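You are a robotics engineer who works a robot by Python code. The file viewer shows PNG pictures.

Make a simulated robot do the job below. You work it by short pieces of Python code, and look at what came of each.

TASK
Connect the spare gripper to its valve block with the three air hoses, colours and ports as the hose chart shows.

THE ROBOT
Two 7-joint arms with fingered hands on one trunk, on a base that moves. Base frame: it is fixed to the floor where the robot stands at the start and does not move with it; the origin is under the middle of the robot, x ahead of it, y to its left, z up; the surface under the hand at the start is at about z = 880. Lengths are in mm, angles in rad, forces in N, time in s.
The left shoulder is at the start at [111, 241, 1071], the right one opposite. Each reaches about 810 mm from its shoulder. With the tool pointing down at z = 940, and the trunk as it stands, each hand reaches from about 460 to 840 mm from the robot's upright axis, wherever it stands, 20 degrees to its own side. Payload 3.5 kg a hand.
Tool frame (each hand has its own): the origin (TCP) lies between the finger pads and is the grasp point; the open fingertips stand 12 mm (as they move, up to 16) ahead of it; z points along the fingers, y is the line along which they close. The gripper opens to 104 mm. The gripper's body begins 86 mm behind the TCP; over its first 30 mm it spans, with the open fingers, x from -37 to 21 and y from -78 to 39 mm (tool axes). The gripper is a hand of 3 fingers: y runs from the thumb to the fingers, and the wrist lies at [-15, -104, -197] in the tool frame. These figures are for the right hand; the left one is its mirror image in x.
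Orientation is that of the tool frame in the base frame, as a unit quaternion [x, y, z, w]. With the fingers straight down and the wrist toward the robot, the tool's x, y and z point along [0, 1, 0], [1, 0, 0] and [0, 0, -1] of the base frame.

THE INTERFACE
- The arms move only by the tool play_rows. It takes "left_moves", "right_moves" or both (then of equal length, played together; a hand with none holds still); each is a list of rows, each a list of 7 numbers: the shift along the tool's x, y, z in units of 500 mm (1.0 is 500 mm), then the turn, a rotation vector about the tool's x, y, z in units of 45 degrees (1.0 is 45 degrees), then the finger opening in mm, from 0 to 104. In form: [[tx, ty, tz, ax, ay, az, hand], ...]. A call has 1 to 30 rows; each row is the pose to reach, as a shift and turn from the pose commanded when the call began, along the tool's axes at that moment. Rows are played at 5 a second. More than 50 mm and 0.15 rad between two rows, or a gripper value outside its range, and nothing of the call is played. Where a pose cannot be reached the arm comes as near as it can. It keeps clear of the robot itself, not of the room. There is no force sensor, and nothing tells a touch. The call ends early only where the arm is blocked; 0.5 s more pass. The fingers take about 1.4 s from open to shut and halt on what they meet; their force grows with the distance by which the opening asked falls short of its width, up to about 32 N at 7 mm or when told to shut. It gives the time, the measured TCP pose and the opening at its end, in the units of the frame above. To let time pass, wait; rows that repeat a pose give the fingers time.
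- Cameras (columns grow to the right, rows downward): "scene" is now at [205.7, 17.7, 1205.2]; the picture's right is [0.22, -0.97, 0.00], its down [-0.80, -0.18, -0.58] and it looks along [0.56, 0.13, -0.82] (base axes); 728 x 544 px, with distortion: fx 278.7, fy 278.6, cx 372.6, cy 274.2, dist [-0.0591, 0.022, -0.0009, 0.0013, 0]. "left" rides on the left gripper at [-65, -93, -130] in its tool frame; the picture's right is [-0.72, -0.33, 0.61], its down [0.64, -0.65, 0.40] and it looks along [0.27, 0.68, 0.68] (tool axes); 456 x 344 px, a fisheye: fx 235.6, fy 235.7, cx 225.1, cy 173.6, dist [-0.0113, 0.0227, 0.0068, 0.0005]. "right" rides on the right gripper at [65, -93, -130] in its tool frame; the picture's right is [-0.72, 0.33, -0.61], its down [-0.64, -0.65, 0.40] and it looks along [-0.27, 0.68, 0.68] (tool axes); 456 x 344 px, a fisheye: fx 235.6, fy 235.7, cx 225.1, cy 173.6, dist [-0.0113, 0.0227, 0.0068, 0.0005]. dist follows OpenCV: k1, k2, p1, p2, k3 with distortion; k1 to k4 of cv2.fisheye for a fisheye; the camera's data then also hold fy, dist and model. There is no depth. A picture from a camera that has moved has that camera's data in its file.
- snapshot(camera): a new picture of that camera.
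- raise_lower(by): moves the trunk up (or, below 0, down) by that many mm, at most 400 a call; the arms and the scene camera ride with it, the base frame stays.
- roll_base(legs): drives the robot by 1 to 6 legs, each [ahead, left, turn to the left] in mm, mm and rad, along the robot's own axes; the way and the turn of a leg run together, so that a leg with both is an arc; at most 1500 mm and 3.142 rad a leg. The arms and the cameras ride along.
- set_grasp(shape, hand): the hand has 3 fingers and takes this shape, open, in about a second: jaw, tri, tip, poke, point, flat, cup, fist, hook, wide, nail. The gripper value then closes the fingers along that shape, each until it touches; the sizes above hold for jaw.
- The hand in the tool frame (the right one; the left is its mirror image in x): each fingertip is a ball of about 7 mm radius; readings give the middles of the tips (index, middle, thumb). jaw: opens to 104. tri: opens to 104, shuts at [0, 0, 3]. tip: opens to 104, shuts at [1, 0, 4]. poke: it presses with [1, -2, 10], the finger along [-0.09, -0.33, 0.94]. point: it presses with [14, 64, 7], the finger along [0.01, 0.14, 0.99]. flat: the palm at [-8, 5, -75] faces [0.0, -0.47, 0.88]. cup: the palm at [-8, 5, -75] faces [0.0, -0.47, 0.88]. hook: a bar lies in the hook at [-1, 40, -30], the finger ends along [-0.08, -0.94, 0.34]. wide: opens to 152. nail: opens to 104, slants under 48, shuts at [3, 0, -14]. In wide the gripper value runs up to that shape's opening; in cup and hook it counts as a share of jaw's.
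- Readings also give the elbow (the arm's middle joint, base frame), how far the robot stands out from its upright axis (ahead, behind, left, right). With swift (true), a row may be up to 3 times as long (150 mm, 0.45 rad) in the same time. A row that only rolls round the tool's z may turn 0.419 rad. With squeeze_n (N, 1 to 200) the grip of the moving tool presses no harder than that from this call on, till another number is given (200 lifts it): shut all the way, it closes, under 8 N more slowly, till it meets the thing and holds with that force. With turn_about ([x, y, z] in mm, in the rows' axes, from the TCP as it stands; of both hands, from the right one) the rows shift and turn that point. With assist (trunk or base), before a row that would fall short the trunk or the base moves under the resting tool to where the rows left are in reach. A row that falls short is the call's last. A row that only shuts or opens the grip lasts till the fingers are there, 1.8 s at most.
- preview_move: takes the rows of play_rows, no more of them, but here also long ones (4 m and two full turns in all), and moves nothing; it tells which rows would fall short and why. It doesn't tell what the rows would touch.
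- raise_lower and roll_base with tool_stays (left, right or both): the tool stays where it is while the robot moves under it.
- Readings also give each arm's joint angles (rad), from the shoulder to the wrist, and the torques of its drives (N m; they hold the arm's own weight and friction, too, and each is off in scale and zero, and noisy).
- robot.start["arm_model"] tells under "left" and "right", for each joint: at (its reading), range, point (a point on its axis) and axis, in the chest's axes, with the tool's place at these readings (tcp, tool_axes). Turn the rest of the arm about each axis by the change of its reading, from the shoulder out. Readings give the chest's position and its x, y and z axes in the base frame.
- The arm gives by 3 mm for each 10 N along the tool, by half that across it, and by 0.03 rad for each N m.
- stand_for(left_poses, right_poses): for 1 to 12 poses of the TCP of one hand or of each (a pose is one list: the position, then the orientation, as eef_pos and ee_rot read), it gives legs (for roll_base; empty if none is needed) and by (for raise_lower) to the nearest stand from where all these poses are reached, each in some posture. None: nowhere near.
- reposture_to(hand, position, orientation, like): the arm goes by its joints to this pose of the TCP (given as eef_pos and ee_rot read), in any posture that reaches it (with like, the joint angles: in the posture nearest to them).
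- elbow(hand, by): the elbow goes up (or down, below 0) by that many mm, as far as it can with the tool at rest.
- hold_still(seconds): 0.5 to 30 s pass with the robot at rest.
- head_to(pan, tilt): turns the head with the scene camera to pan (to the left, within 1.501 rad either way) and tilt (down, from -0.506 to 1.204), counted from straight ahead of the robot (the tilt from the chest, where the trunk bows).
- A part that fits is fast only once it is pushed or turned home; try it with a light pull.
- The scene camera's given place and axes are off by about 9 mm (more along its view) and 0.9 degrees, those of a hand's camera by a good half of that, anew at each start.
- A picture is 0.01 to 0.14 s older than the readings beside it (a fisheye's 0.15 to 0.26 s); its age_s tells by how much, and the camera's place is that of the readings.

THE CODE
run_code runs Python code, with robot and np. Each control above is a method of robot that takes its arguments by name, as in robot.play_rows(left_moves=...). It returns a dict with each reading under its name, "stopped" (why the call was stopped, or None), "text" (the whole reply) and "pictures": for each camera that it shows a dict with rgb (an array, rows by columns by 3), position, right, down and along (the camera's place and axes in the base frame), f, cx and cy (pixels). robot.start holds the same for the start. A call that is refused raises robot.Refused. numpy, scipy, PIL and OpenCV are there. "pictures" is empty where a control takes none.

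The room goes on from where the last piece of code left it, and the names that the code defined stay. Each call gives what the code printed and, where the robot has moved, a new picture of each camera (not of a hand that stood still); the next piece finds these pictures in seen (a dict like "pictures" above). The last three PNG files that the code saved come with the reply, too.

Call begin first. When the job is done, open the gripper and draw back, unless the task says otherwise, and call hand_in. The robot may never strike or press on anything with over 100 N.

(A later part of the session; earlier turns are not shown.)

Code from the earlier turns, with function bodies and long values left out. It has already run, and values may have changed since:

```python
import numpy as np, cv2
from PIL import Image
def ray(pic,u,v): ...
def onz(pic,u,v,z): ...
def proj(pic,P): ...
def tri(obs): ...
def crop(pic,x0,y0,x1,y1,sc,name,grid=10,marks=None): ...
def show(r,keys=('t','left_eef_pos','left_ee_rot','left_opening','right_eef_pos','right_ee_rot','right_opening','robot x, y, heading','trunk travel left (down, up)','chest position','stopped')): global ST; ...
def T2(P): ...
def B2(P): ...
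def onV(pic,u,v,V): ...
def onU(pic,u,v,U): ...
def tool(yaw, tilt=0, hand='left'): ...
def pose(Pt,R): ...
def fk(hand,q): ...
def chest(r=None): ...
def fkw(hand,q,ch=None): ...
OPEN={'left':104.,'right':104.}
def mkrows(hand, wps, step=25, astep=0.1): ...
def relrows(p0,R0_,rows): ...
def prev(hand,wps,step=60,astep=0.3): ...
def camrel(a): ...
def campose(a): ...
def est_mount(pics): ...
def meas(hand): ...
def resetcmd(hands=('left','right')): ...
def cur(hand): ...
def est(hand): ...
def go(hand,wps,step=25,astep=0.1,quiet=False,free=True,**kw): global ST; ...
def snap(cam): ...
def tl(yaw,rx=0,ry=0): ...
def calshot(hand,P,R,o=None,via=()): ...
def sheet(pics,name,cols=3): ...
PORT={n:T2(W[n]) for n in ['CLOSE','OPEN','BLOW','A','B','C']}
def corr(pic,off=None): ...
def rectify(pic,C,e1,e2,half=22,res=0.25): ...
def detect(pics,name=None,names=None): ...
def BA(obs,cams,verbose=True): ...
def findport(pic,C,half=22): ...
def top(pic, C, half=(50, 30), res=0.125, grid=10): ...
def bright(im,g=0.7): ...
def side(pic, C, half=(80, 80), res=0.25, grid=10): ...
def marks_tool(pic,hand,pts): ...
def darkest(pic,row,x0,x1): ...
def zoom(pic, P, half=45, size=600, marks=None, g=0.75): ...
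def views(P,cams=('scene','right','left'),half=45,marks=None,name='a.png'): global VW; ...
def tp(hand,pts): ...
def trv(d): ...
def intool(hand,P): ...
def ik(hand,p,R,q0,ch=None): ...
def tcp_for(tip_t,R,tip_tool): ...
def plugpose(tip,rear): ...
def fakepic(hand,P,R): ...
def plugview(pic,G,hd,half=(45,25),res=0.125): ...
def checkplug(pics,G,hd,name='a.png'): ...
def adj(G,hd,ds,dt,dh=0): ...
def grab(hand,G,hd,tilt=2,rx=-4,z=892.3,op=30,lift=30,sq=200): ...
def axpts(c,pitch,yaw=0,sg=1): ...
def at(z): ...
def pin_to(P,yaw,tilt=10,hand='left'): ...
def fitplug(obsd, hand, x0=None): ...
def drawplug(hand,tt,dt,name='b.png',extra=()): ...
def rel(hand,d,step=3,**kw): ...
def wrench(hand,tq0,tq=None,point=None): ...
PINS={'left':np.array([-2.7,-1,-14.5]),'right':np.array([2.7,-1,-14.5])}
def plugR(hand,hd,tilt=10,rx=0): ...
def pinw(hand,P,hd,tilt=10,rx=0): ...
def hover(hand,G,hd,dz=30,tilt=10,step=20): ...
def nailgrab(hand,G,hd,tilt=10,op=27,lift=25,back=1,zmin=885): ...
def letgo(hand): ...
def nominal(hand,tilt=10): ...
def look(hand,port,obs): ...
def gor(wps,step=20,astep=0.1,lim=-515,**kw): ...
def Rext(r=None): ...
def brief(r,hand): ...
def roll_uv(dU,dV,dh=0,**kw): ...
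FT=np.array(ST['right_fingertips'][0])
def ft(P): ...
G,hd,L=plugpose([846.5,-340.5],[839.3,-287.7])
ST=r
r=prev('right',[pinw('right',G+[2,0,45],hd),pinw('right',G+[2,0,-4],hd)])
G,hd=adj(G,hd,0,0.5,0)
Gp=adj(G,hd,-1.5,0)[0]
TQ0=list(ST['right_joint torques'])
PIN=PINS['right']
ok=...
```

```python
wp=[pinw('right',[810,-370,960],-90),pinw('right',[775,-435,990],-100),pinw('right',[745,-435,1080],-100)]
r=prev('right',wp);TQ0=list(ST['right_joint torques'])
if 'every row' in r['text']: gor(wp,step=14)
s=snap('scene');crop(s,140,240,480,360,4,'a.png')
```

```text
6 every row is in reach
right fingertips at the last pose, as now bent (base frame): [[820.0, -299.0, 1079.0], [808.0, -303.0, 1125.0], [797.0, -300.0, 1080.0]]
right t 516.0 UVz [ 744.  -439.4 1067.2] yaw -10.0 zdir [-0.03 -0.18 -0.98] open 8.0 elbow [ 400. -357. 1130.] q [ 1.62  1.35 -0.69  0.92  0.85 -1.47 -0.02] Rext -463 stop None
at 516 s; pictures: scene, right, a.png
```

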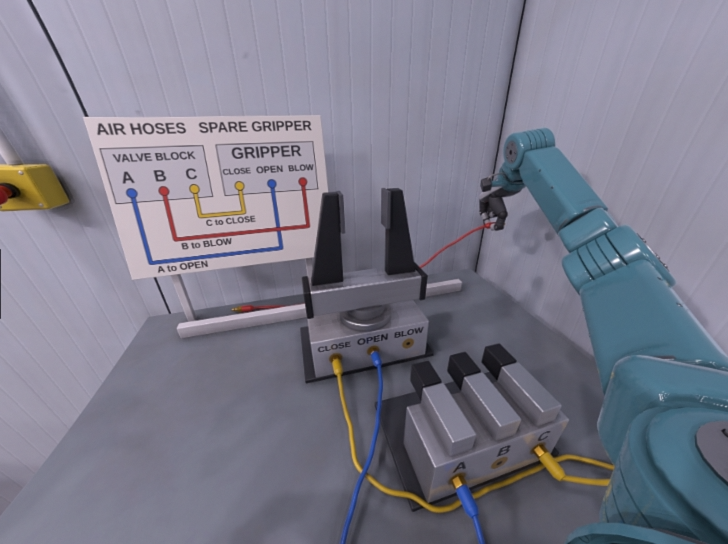

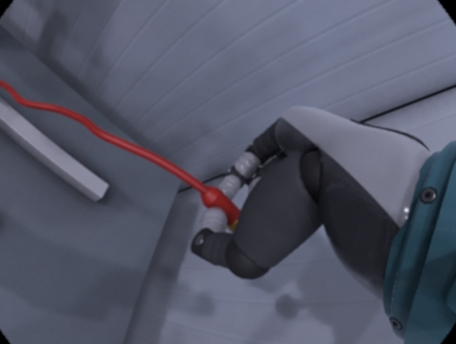

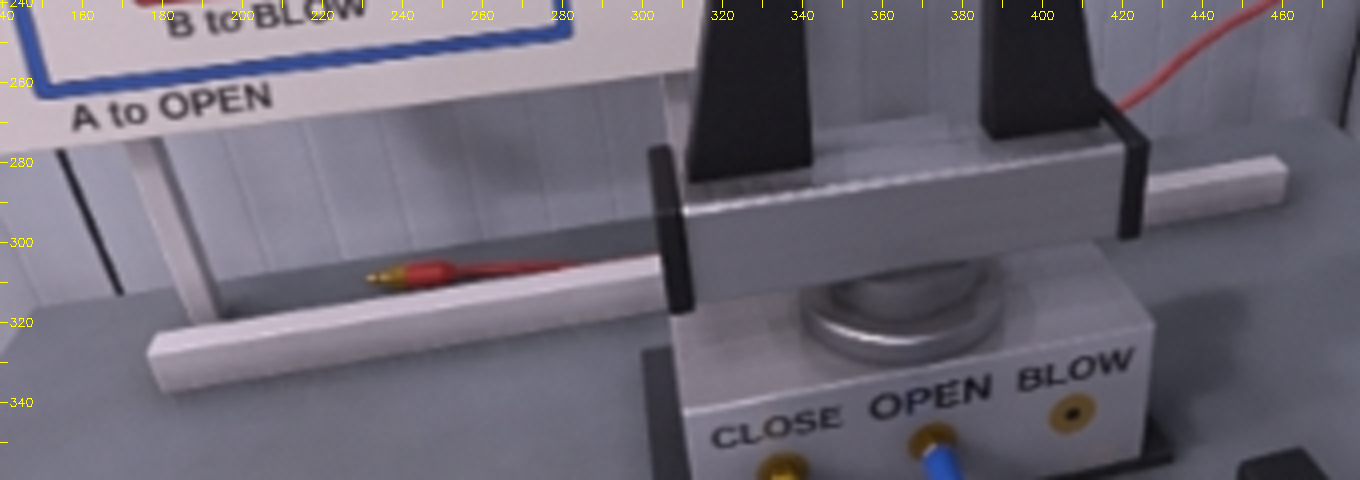

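```python
s=snap('scene');Image.fromarray(s['rgb']).save('a.png');Image.fromarray(snap('right')['rgb']).save('b.png');Image.fromarray(snap('left')['rgb']).save('c.png')
brief(ST,'right');brief(ST,'left')
```

```text
right t 516.0 UVz [ 744.  -439.4 1067.2] yaw -10.0 zdir [-0.03 -0.18 -0.98] open 8.0 elbow [ 400. -357. 1130.] q [ 1.62  1.35 -0.69  0.92  0.85 -1.47 -0.02] Rext -463 stop None
left t 516.0 UVz [ 283.1  471.8 1099.3] yaw -0.4 zdir [-0.  0. -1.] open 28.2 elbow [ -46.  576. 1157.] q [ 1.92  1.13 -1.12  2.03  1.63 -1.47  0.42] Rext -463 stop None
at 516 s; pictures: a.png, b.png, c.png
```

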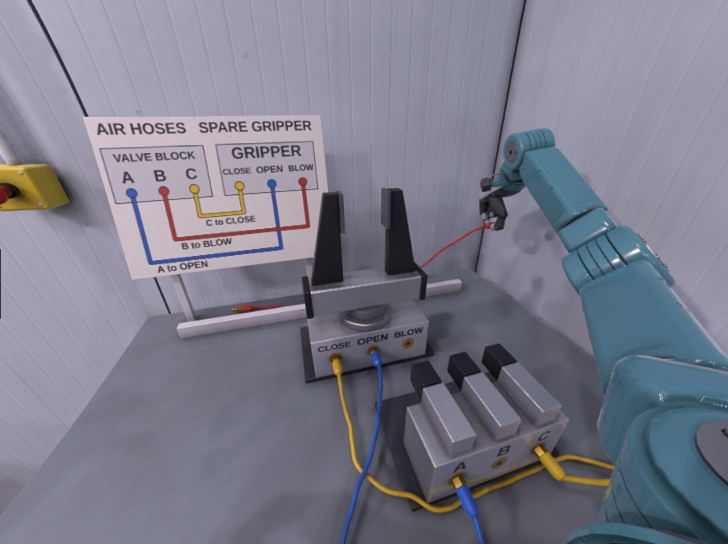

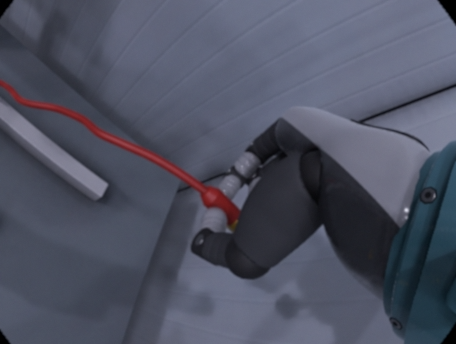

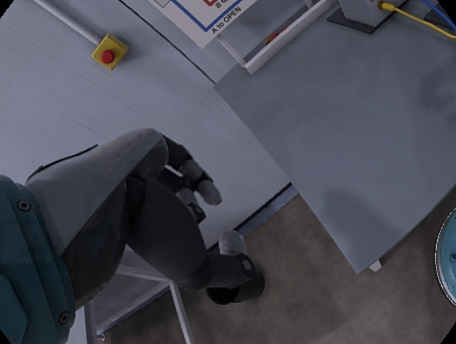

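```python
crop(s,160,230,500,350,4,'a.png',grid=20)
print(ST['trunk travel left (down, up)'],ST['chest position'],T2(ST['chest position']))
print([k for k in ST.keys()])
```

```text
[-221.0, 533.0] [41.5, 64.2, 1127.8] [  52.018   56.018 1127.8  ]
['stopped', 'text', 't', 'left_eef_pos', 'left_ee_rot', 'left_opening', 'left_shape', 'left_fingertips', 'left_joint angles', 'left_joint torques', 'left_elbow', 'right_eef_pos', 'right_ee_rot', 'right_opening', 'right_shape', 'right_fingertips', 'right_joint angles', 'right_joint torques', 'right_elbow', "right joints allow a turn about the tool's z of", 'trunk travel left (down, up)', 'robot x, y, heading', 'stands out', 'chest position', 'chest axes', 'head pan, tilt', 'pictures']
at 516 s; pictures: a.png
```

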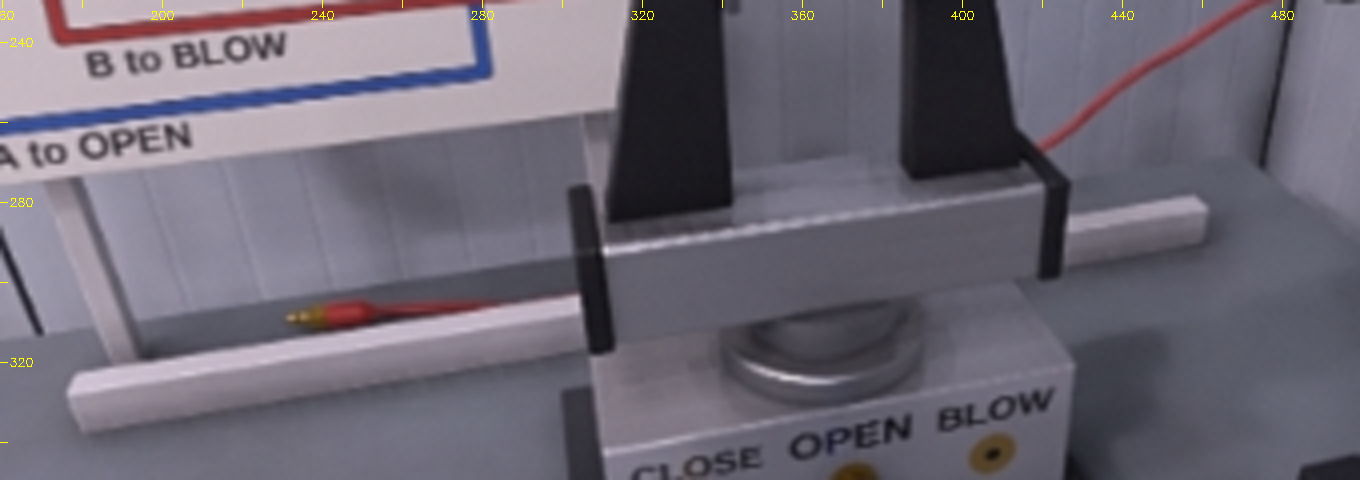

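```python
r=robot.raise_lower(by=150);show(r,('t','stopped','chest position','trunk travel left (down, up)'));resetcmd();brief(r,'right');brief(r,'left')
s=snap('scene');Image.fromarray(s['rgb']).save('a.png')
```

```text
t: 518.8 | stopped: None | chest position: [7.3, 36.8, 1274.9] | trunk travel left (down, up): [-371.0, 383.0]
right t 518.8 UVz [ 743.8 -440.2 1214.8] yaw -10.1 zdir [-0.03 -0.18 -0.98] open 8.0 elbow [ 411. -321. 1285.] q [ 1.54  1.09 -0.34  0.68  0.43 -1.46 -0.18] Rext -461 stop None
left t 518.8 UVz [ 283.6  471.5 1248. ] yaw -0.4 zdir [-0.01  0.   -1.  ] open 28.2 elbow [ -25.  555. 1265.] q [ 1.5   0.93 -0.75  1.87  1.45 -1.66  0.33] Rext -461 stop None
at 519 s; pictures: scene, right, left, a.png
```

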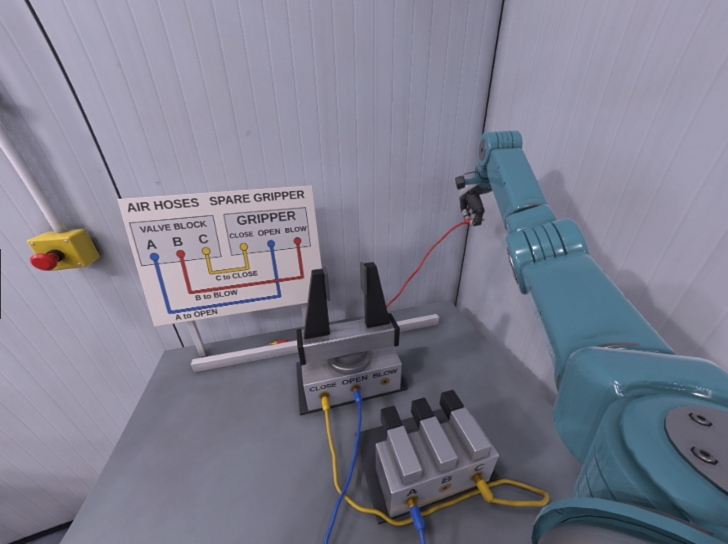

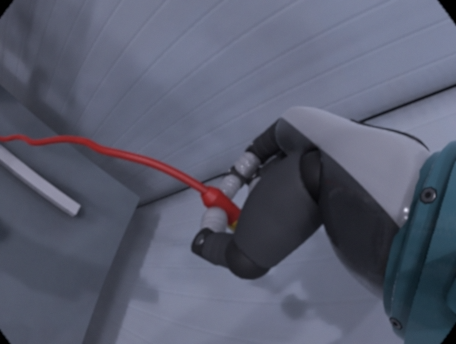

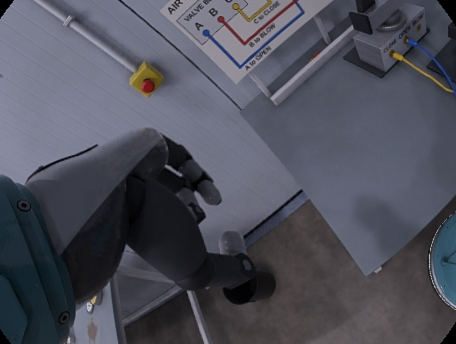

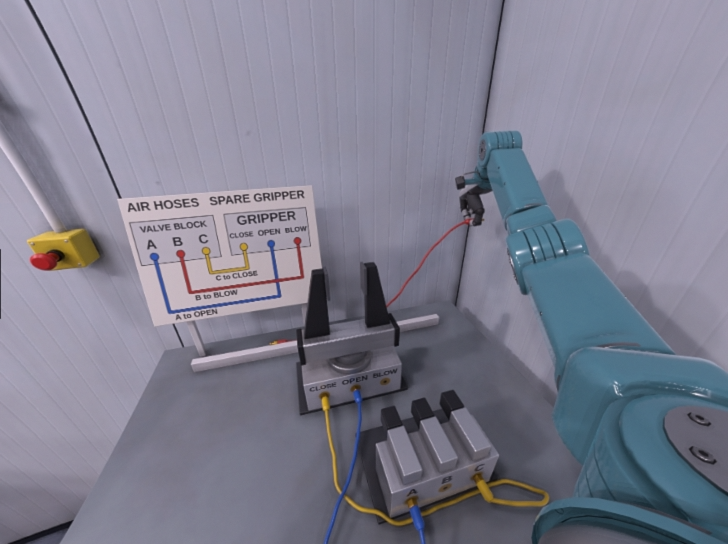

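```python
r=robot.raise_lower(by=110);show(r,('t','stopped','chest position','trunk travel left (down, up)'));resetcmd();brief(r,'right');print(r['right_fingertips'],r['right_joint torques'])
s=snap('scene');crop(s,200,180,560,460,3,'a.png',grid=20)
```

```text
t: 521.0 | stopped: None | chest position: [-5.4, 26.2, 1385.8] | trunk travel left (down, up): [-481.0, 273.0]
right t 521.0 UVz [ 745.2 -441.1 1324.7] yaw -10.0 zdir [-0.03 -0.18 -0.98] open 8.0 elbow [ 404. -304. 1416.] q [ 1.61  0.96 -0.15  0.49  0.14 -1.39 -0.26] Rext -462 stop None
[[3.6, 10.0, -14.2], [-8.6, -1.7, -59.1], [2.8, -14.2, -15.0]] [10.83, -0.03, 0.12, 5.12, 0.11, 0.67, -0.03]
at 521 s; pictures: scene, right, left, a.png
```

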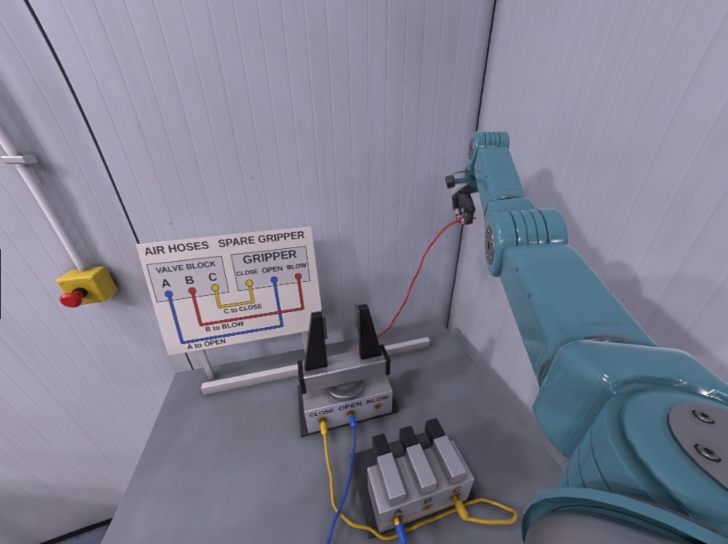

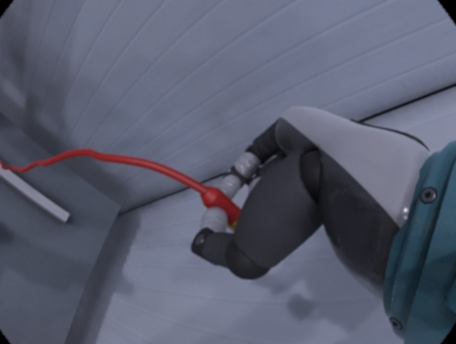

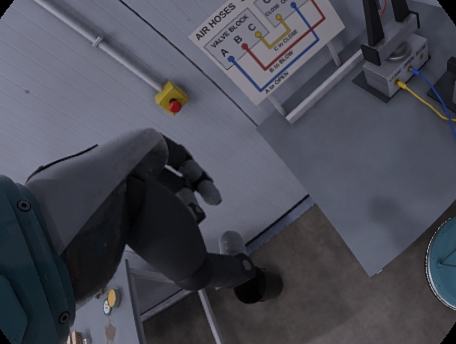

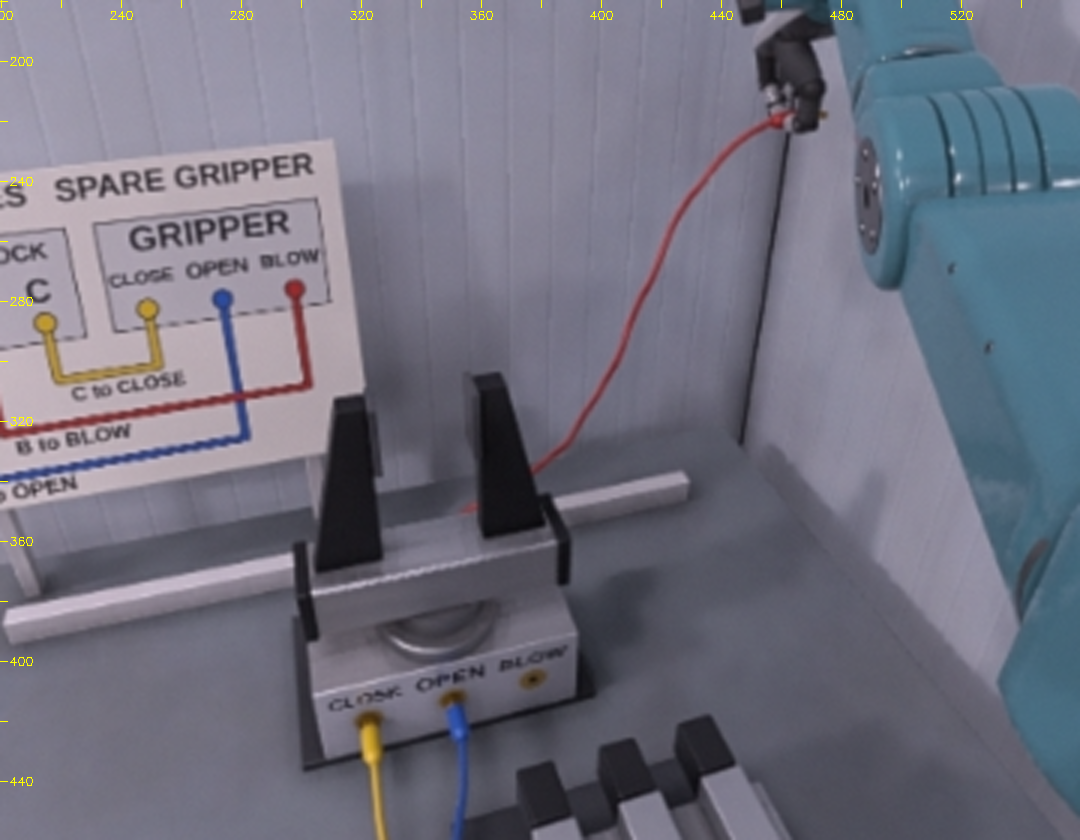

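```python
r=robot.raise_lower(by=130);show(r,('t','stopped','chest position','trunk travel left (down, up)'));resetcmd();brief(r,'right');print(r['right_fingertips'],r['right_joint torques'])
s=snap('scene');crop(s,200,180,560,460,3,'a.png',grid=20)
```

```text
t: 523.6 | stopped: None | chest position: [-13.8, 19.1, 1515.3] | trunk travel left (down, up): [-611.0, 143.0]
right t 523.6 UVz [ 744.9 -440.  1454.3] yaw -10.1 zdir [-0.03 -0.17 -0.99] open 8.0 elbow [ 396. -296. 1573.] q [ 1.73  0.91 -0.09  0.3  -0.02 -1.3  -0.3 ] Rext -465 stop None
[[3.6, 10.0, -14.2], [-8.6, -1.7, -59.1], [2.8, -14.2, -15.0]] [11.2, -1.83, -0.49, 5.58, 0.08, 0.55, 0.0]
at 524 s; pictures: scene, right, left, a.png
```

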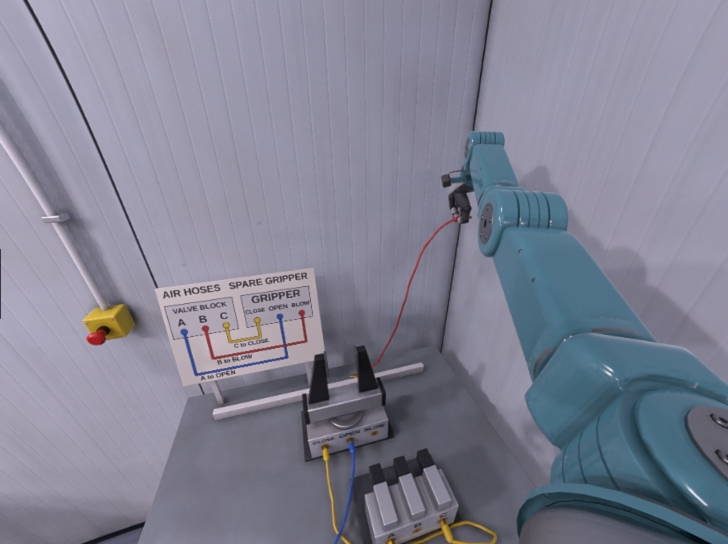

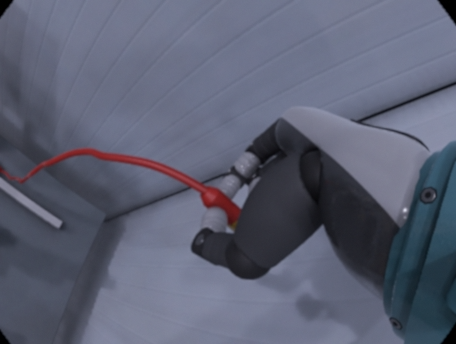

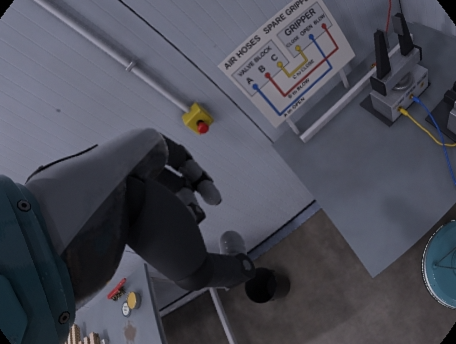

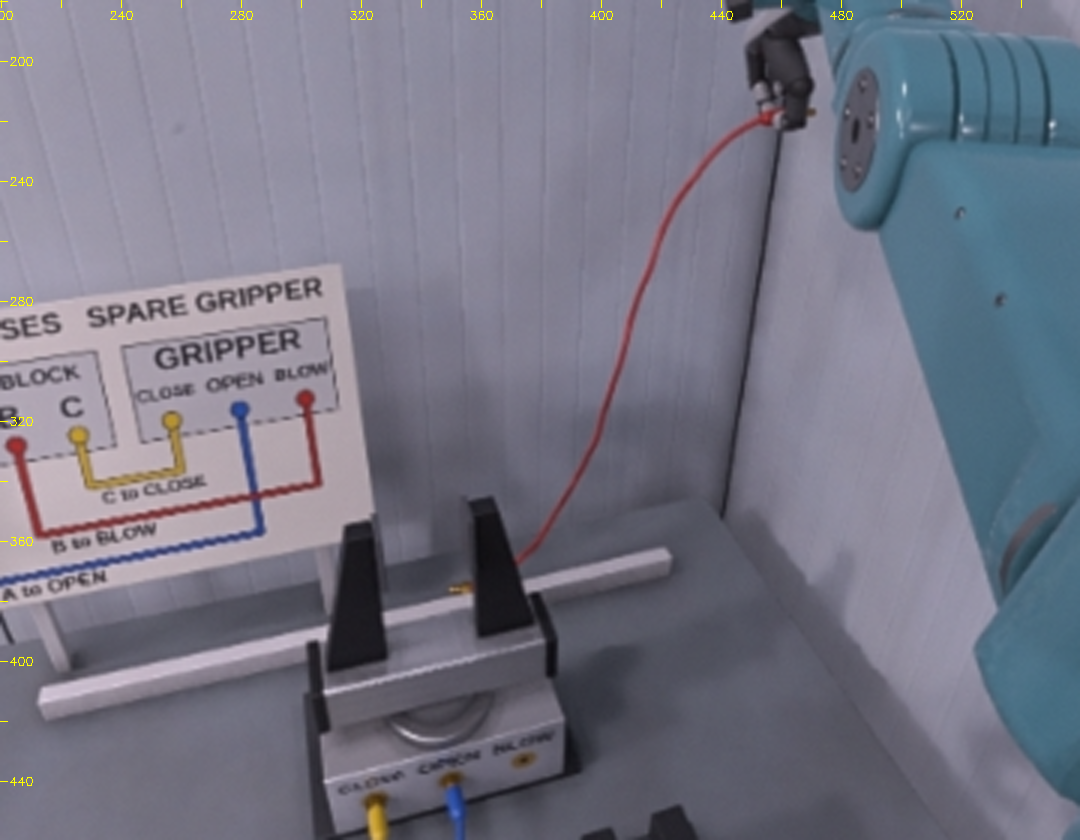

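```python
r=robot.raise_lower(by=135);show(r,('t','stopped','chest position','trunk travel left (down, up)'));resetcmd();brief(r,'right');print(r['right_fingertips'],r['right_joint torques'])
ST.update(robot.hold_still(seconds=1))
s=snap('scene');crop(s,260,180,560,480,3,'a.png',grid=20)
```

```text
t: 527.7 | stopped: None | chest position: [-14.6, 17.6, 1649.2] | trunk travel left (down, up): [-746.0, 8.0]
right t 527.7 UVz [ 744.5 -440.1 1590.3] yaw -10.1 zdir [-0.03 -0.17 -0.99] open 7.5 elbow [ 394. -297. 1721.] q [ 1.8   0.89 -0.08  0.2  -0.08 -1.24 -0.3 ] Rext -465 stop None
[[4.3, 10.6, -13.5], [-8.6, -1.7, -59.1], [1.7, -13.0, -15.4]] [11.33, -3.44, -0.49, 6.04, 0.12, 0.57, 0.02]
at 529 s; pictures: scene, right, left, a.png
```

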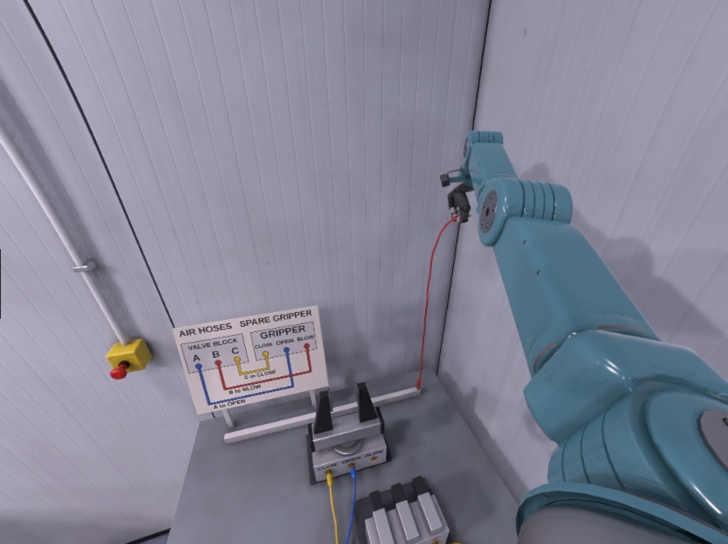

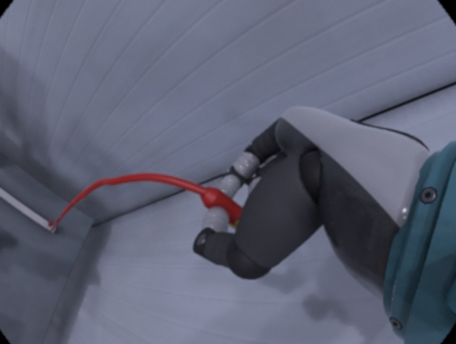

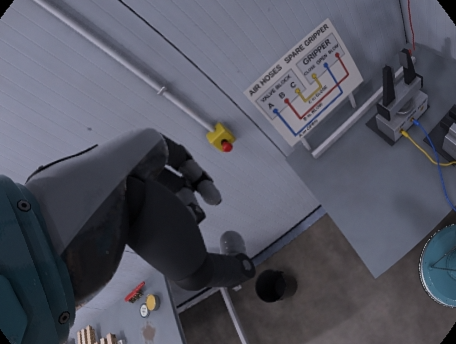

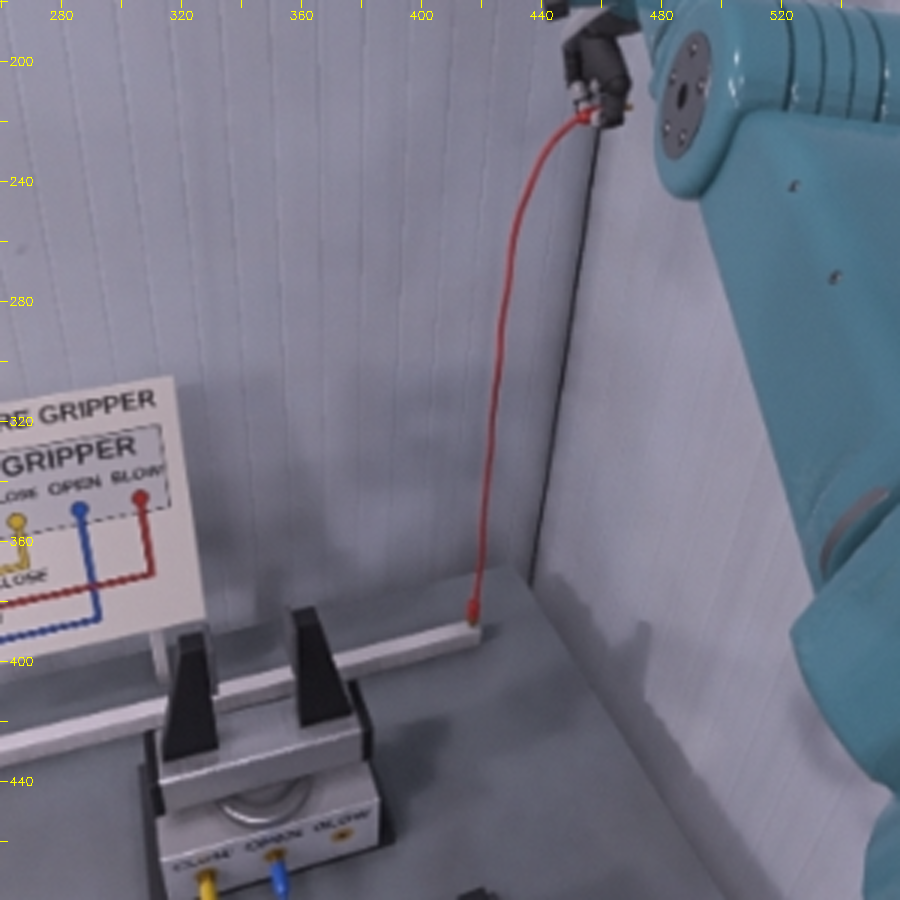

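```python
r=robot.head_to(pan=-0.8,tilt=0.85);ST.update({k:v for k,v in r.items() if k!='pictures'})
ims=[]
for i in range(3):
    ST.update(robot.hold_still(seconds=0.5));s=snap('scene');ims.append(zoom(s,[750,-380,950],90,400)[0])
Image.fromarray(np.hstack(ims)).save('a.png')
l=snap('left');rr=snap('right')
Image.fromarray(np.hstack([zoom(l,[750,-380,950],120,500)[0],zoom(rr,[750,-380,950],120,500)[0]])).save('b.png')
print(ST['right_opening'],ST['right_fingertips'])
```

```text
7.2 [[4.3, 10.6, -13.5], [-8.6, -1.7, -59.1], [3.2, -12.5, -14.8]]
at 534 s; pictures: scene, a.png, b.png
```

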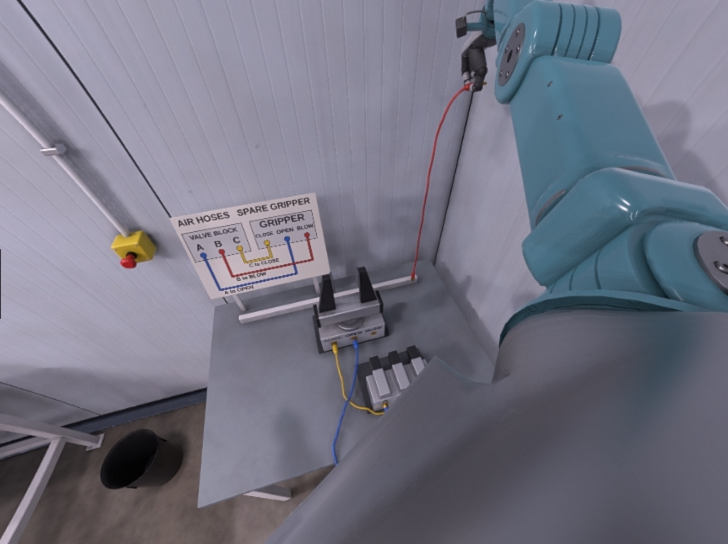

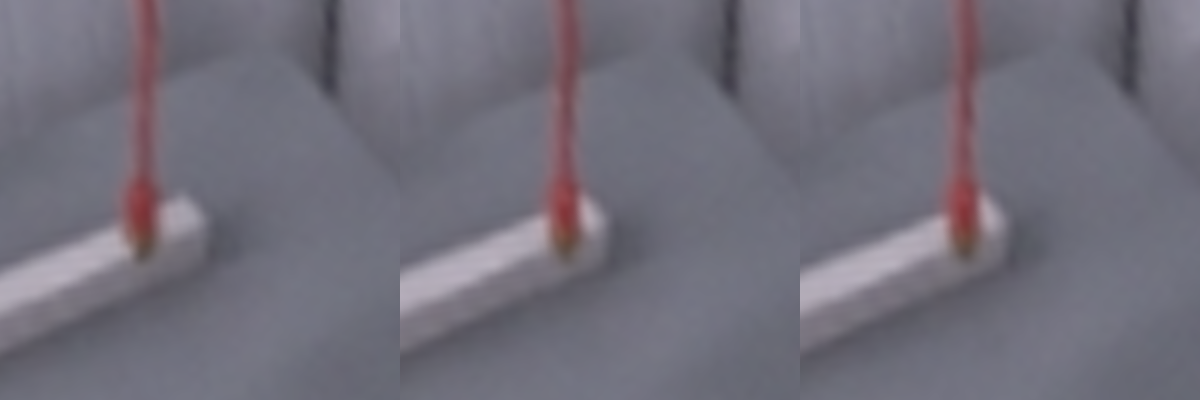

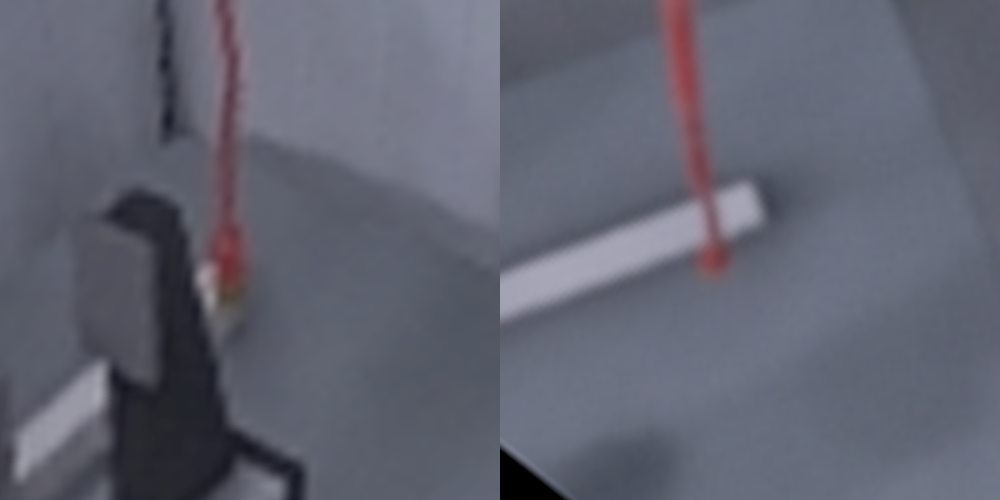

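```python
gor([pinw('right',[660,-462,1604],-100)],step=12)
ST.update(robot.hold_still(seconds=1))
gor([pinw('right',[660,-462,1560],-100),pinw('right',[630,-410,1540],-100),pinw('right',[595,-365,1490],-95)],step=12)
print(ST['right_opening'],ST['right_fingertips'])
ST.update(robot.hold_still(seconds=0.5))
s=snap('scene');rr=snap('right')
Image.fromarray(np.hstack([top(s,[600,-350,888],(180,180),0.6,50),top(rr,[600,-350,888],(180,180),0.6,50)])).save('a.png')
```

```text
right t 537.8 UVz [ 659.3 -467.7 1591.9] yaw -9.9 zdir [-0.03 -0.17 -0.98] open 7.4 elbow [ 370. -345. 1596.] q [ 1.03  1.05  0.32  1.12  0.22 -1.75 -0.28] Rext -490 stop None
right t 546.5 UVz [ 594.9 -371.  1475.4] yaw -5.2 zdir [-0.02 -0.18 -0.98] open 7.7 elbow [ 319. -309. 1455.] q [ 0.41  0.69  0.71  1.81  0.22 -1.89 -0.18] Rext -401 stop None
7.7 [[2.6, 9.1, -14.2], [-8.2, -0.1, -59.0], [4.0, -13.5, -13.7]]
at 547 s; pictures: scene, right, a.png
```

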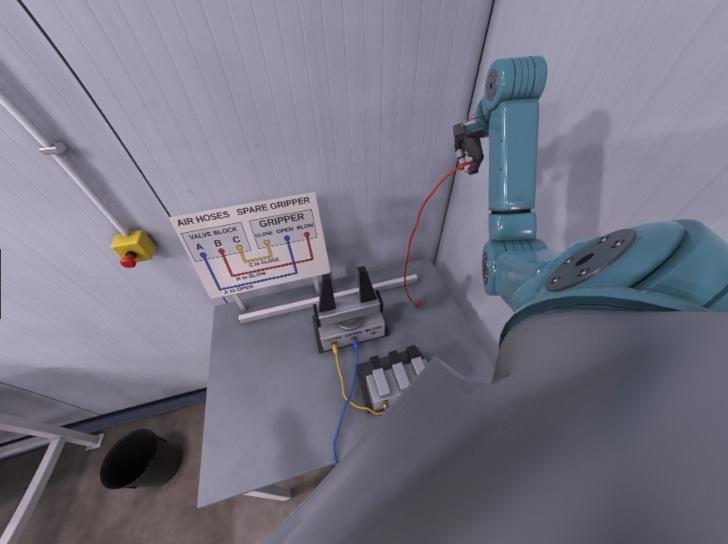

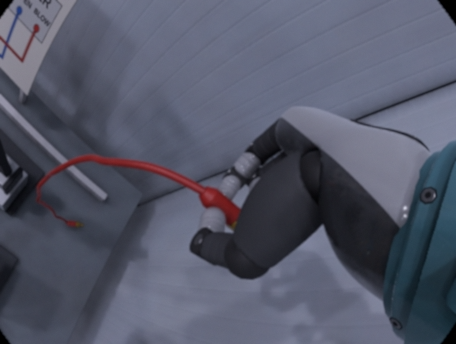

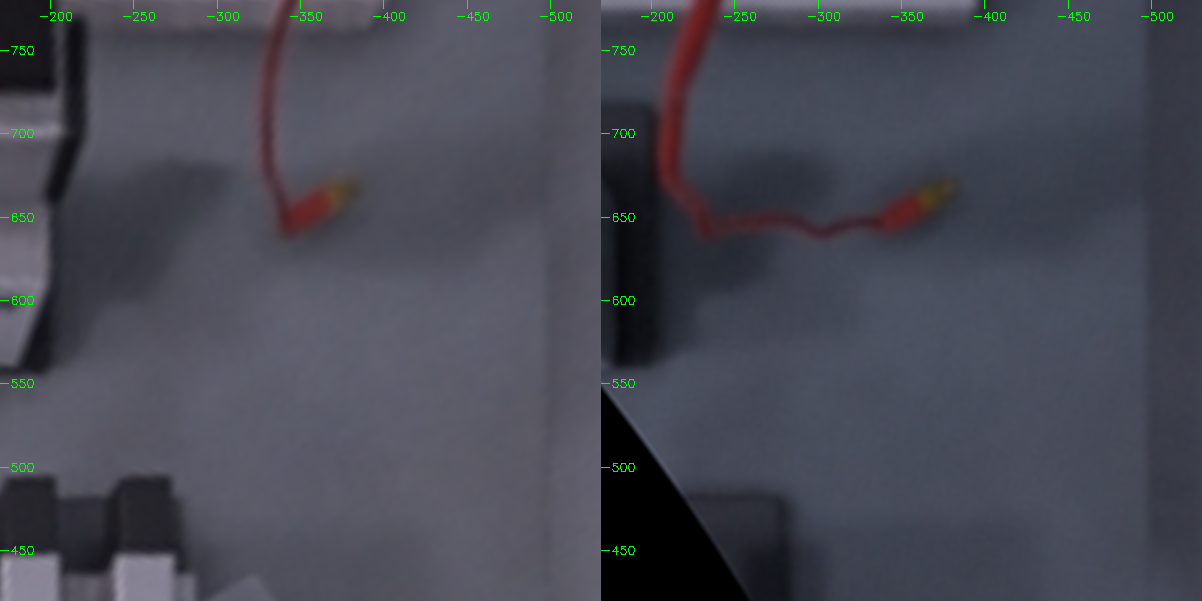

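```python
gor([pinw('right',[560,-395,1460],-75)],step=15)
roll_uv(-90,0)
r=robot.raise_lower(by=-80);show(r,('t','stopped','chest position'));resetcmd()
roll_uv(-87,0)
r=robot.raise_lower(by=-70);show(r,('t','stopped','chest position'));resetcmd();brief(r,'right')
print(ST['right_opening'],ST['right_fingertips'])
r=robot.head_to(pan=-0.8,tilt=0.7);ST.update({k:v for k,v in r.items() if k!='pictures'})
s=snap('scene');rr=snap('right')
Image.fromarray(np.hstack([top(s,[500,-300,888],(220,280),0.8,50),top(rr,[500,-300,888],(220,280),0.8,50)])).save('a.png')
```

```text
right t 549.0 UVz [ 561.7 -400.8 1445.3] yaw 15.2 zdir [ 0.05 -0.17 -0.98] open 7.7 elbow [ 285. -326. 1437.] q [ 0.24  0.67  0.97  1.81  0.52 -1.87 -0.56] Rext -468 stop None
t: 550.8 | stopped: None
base [-103.   23.    0.] 29.2
left t 550.8 UVz [ 191.6  469.7 1623.1] yaw -0.4 zdir [-0.01  0.   -1.  ] open 28.2 elbow [ -92.  517. 1609.] q [ 1.29  0.72 -0.51  1.74  1.25 -1.83  0.21] Rext -469 stop None
right t 550.8 UVz [ 471.  -401.1 1445.4] yaw 14.9 zdir [ 0.04 -0.17 -0.99] open 7.7 elbow [ 191. -326. 1436.] q [ 0.24  0.68  0.97  1.81  0.52 -1.87 -0.56] Rext -469 stop None
t: 552.4 | stopped: None | chest position: [-105.5, 2.7, 1571.4]
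t: 554.2 | stopped: None
base [-193.   23.    0.] 29.1
left t 554.2 UVz [ 103.2  472.  1543.3] yaw -0.4 zdir [-0.01  0.   -1.  ] open 28.2 elbow [-180.  517. 1524.] q [ 1.28  0.71 -0.49  1.75  1.24 -1.84  0.21] Rext -467 stop None
right t 554.2 UVz [ 380.6 -399.5 1366. ] yaw 14.9 zdir [ 0.04 -0.17 -0.99] open 8.0 elbow [  81. -352. 1367.] q [ 0.1   0.74  0.96  1.81  0.65 -1.79 -0.44] Rext -467 stop None
t: 555.7 | stopped: None | chest position: [-193.3, -10.0, 1500.4]
right t 555.7 UVz [ 378.7 -399.  1296.9] yaw 14.9 zdir [ 0.04 -0.17 -0.98] open 8.0 elbow [  72. -368. 1307.] q [ 0.01  0.79  0.96  1.81  0.72 -1.74 -0.38] Rext -467 stop None
8.0 [[3.9, 9.8, -13.9], [-9.4, -2.0, -57.9], [2.5, -13.4, -14.5]]
at 557 s; pictures: scene, right, left, a.png
```

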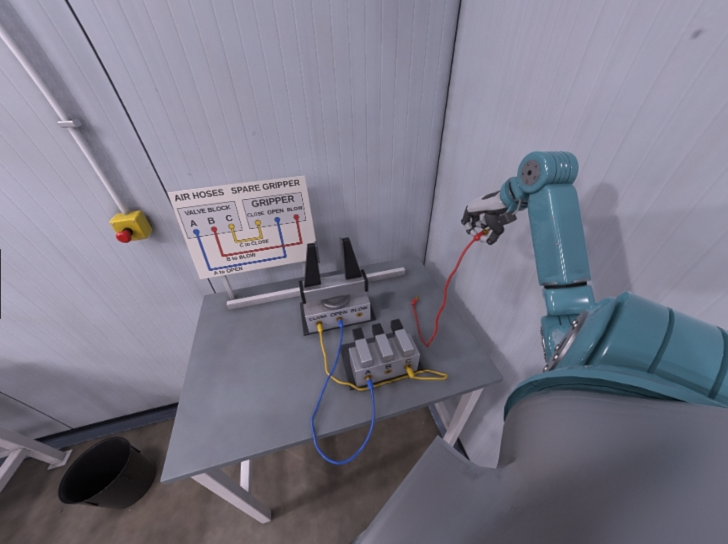

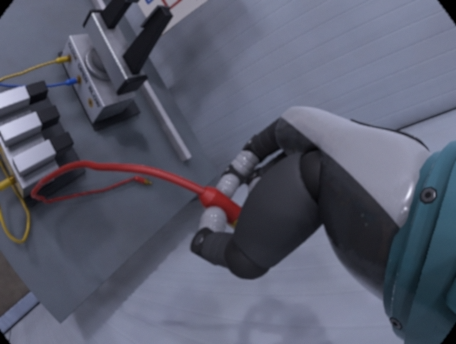

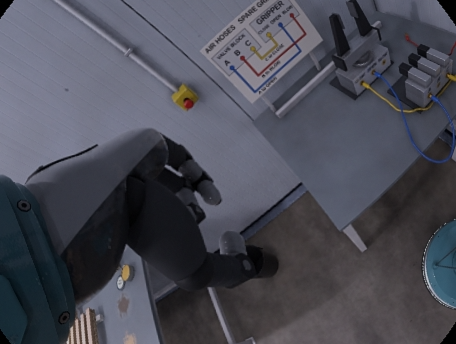

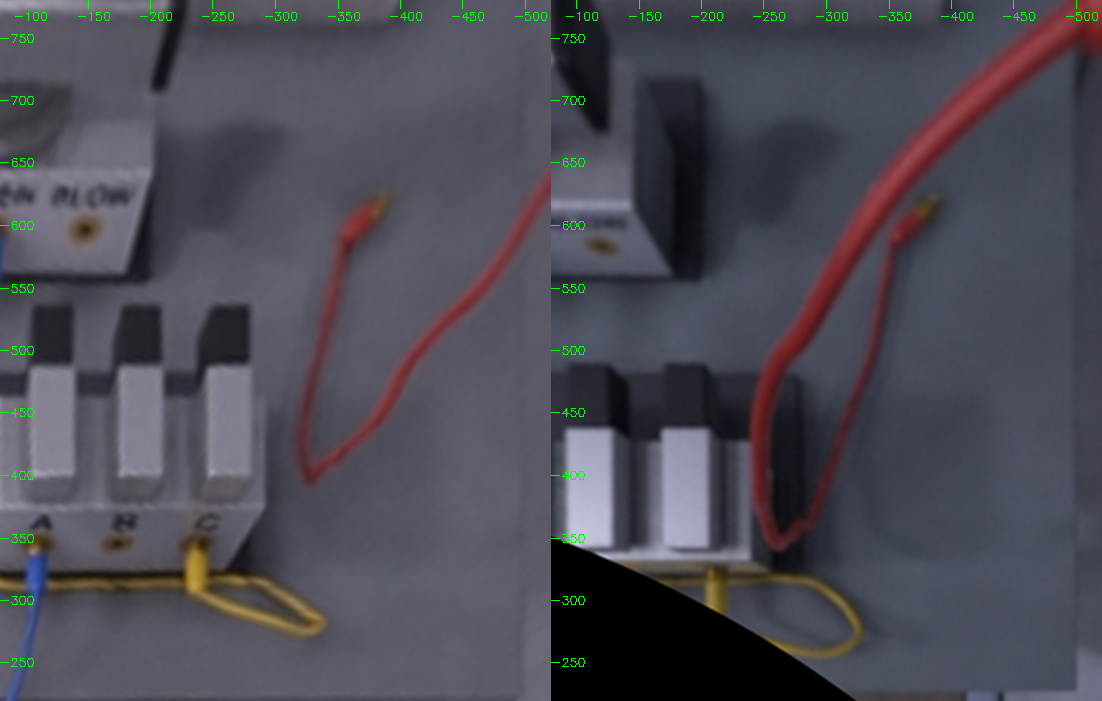

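```python
roll_uv(3,170,-0.508,tool_stays='right')
gor([pinw('right',[330,-385,1260],-55)],step=15)
r=robot.raise_lower(by=-100);show(r,('t','stopped','chest position'));resetcmd();brief(r,'right')
print(ST['right_opening'],ST['right_fingertips'])
r=robot.head_to(pan=-0.55,tilt=0.7);ST.update({k:v for k,v in r.items() if k!='pictures'})
s=snap('scene');rr=snap('right')
Image.fromarray(np.hstack([top(s,[450,-300,888],(220,280),0.8,50),top(rr,[450,-300,888],(220,280),0.8,50)])).save('a.png')
```

```text
t: 565.1 | stopped: None
base [-191.  190.    0.] 0.3
left t 565.1 UVz [ 284.1  447.1 1475. ] yaw -29.0 zdir [-0.  0. -1.] open 28.2 elbow [  61.  619. 1455.] q [ 1.28  0.71 -0.48  1.76  1.24 -1.85  0.21] Rext -461 stop None
right t 565.1 UVz [ 386.9 -392.  1296.7] yaw 15.7 zdir [ 0.04 -0.17 -0.99] open 8.1 elbow [  55. -252. 1440.] q [ 1.16  0.75 -0.1   0.65  0.75 -1.32 -0.87] Rext -461 stop None
right t 567.5 UVz [ 332.9 -391.3 1247. ] yaw 35.1 zdir [ 0.1  -0.14 -0.99] open 7.6 elbow [  18. -271. 1397.] q [ 0.91  0.83  0.04  0.76  1.   -1.44 -1.23] Rext -496 stop None
t: 569.3 | stopped: None | chest position: [-210.4, 156.5, 1403.8]
right t 569.3 UVz [ 332.9 -388.1 1146.4] yaw 35.0 zdir [ 0.1  -0.14 -0.99] open 7.6 elbow [  15. -270. 1290.] q [ 0.87  0.83  0.08  0.84  1.01 -1.46 -1.2 ] Rext -493 stop None
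7.6 [[3.9, 9.8, -13.9], [-9.4, -2.0, -57.9], [3.9, -14.6, -15.0]]
at 571 s; pictures: scene, right, left, a.png
```

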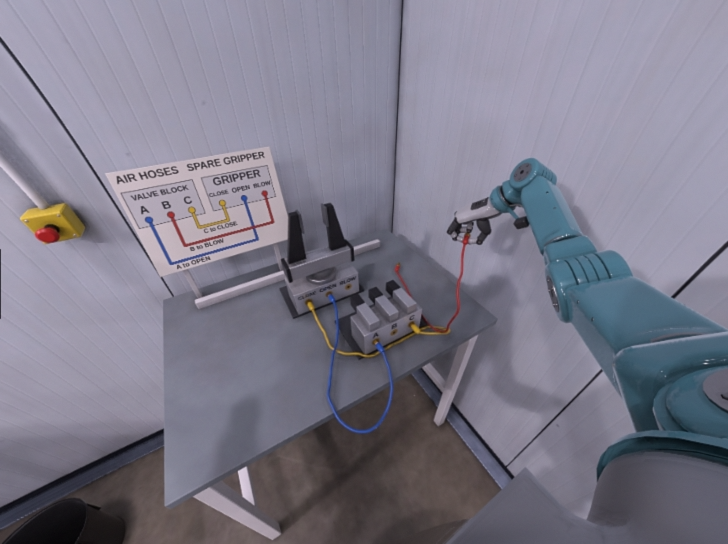

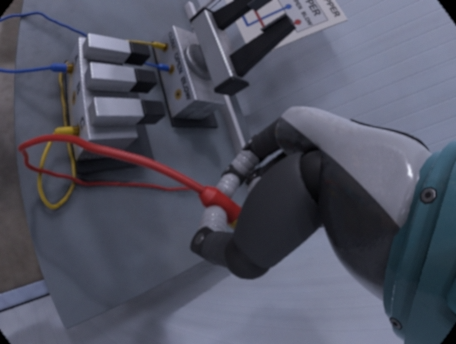

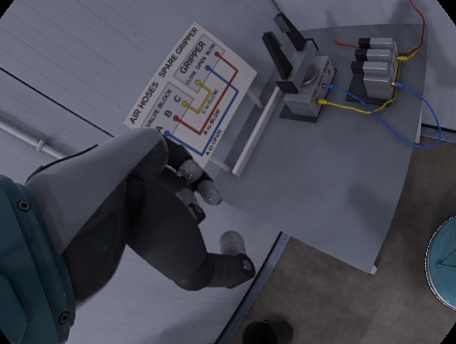

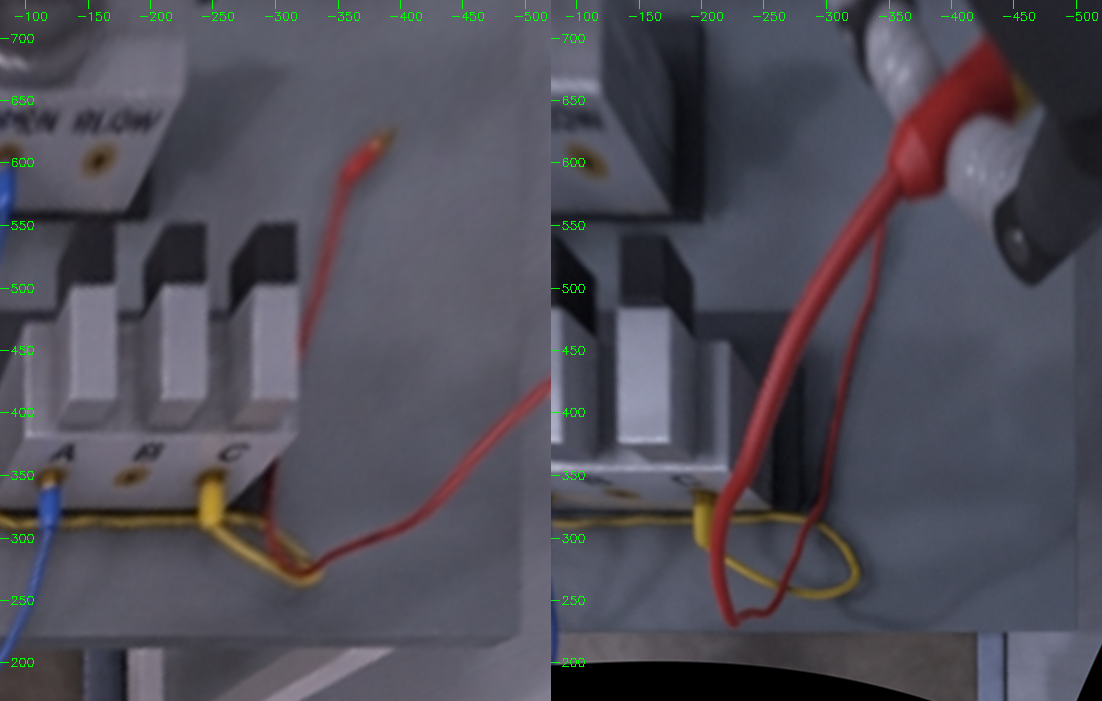

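```python
gor([pinw('right',[290,-300,1130],-35)],step=15)
r=robot.raise_lower(by=-210,tool_stays='right');show(r,('t','stopped','chest position'));resetcmd();brief(r,'right');brief(r,'left')
r=prev('right',[pinw('right',[255,-220,1060],-10),pinw('right',[250,-164,980],0),pinw('right',PORT['B']+[-48,0,0],0),pinw('right',PORT['B']+[-15,0,0],0)])
print(ST['right_opening'],ST['right_fingertips'])
```

```text
right t 574.3 UVz [ 293.7 -303.9 1115.2] yaw 55.0 zdir [ 0.15 -0.1  -0.98] open 7.6 elbow [ -26. -267. 1236.] q [ 0.54  0.79  0.17  1.24  1.18 -1.58 -1.27] Rext -438 stop None
t: 578.2 | stopped: None | chest position: [-169.5, 164.1, 1192.3]
right t 578.2 UVz [ 293.8 -303.6 1115.8] yaw 54.8 zdir [ 0.15 -0.1  -0.98] open 7.6 elbow [  41. -297. 1110.] q [ 1.07  0.97  0.1   1.38  1.33 -1.99 -0.94] Rext -438 stop None
left t 578.2 UVz [ 284.2  446.8 1165. ] yaw -29.0 zdir [-0.  0. -1.] open 28.2 elbow [  91.  642. 1138.] q [ 1.36  0.78 -0.42  1.95  1.33 -1.9   0.34] Rext -438 stop None
6 every row is in reach
right fingertips at the last pose, as now bent (base frame): [[327.0, -98.0, 927.0], [334.0, -108.0, 973.0], [331.0, -121.0, 928.0]]
7.6 [[3.9, 9.8, -13.9], [-9.4, -2.0, -57.9], [3.9, -14.6, -15.0]]
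at 578 s; pictures: scene, right, left
```

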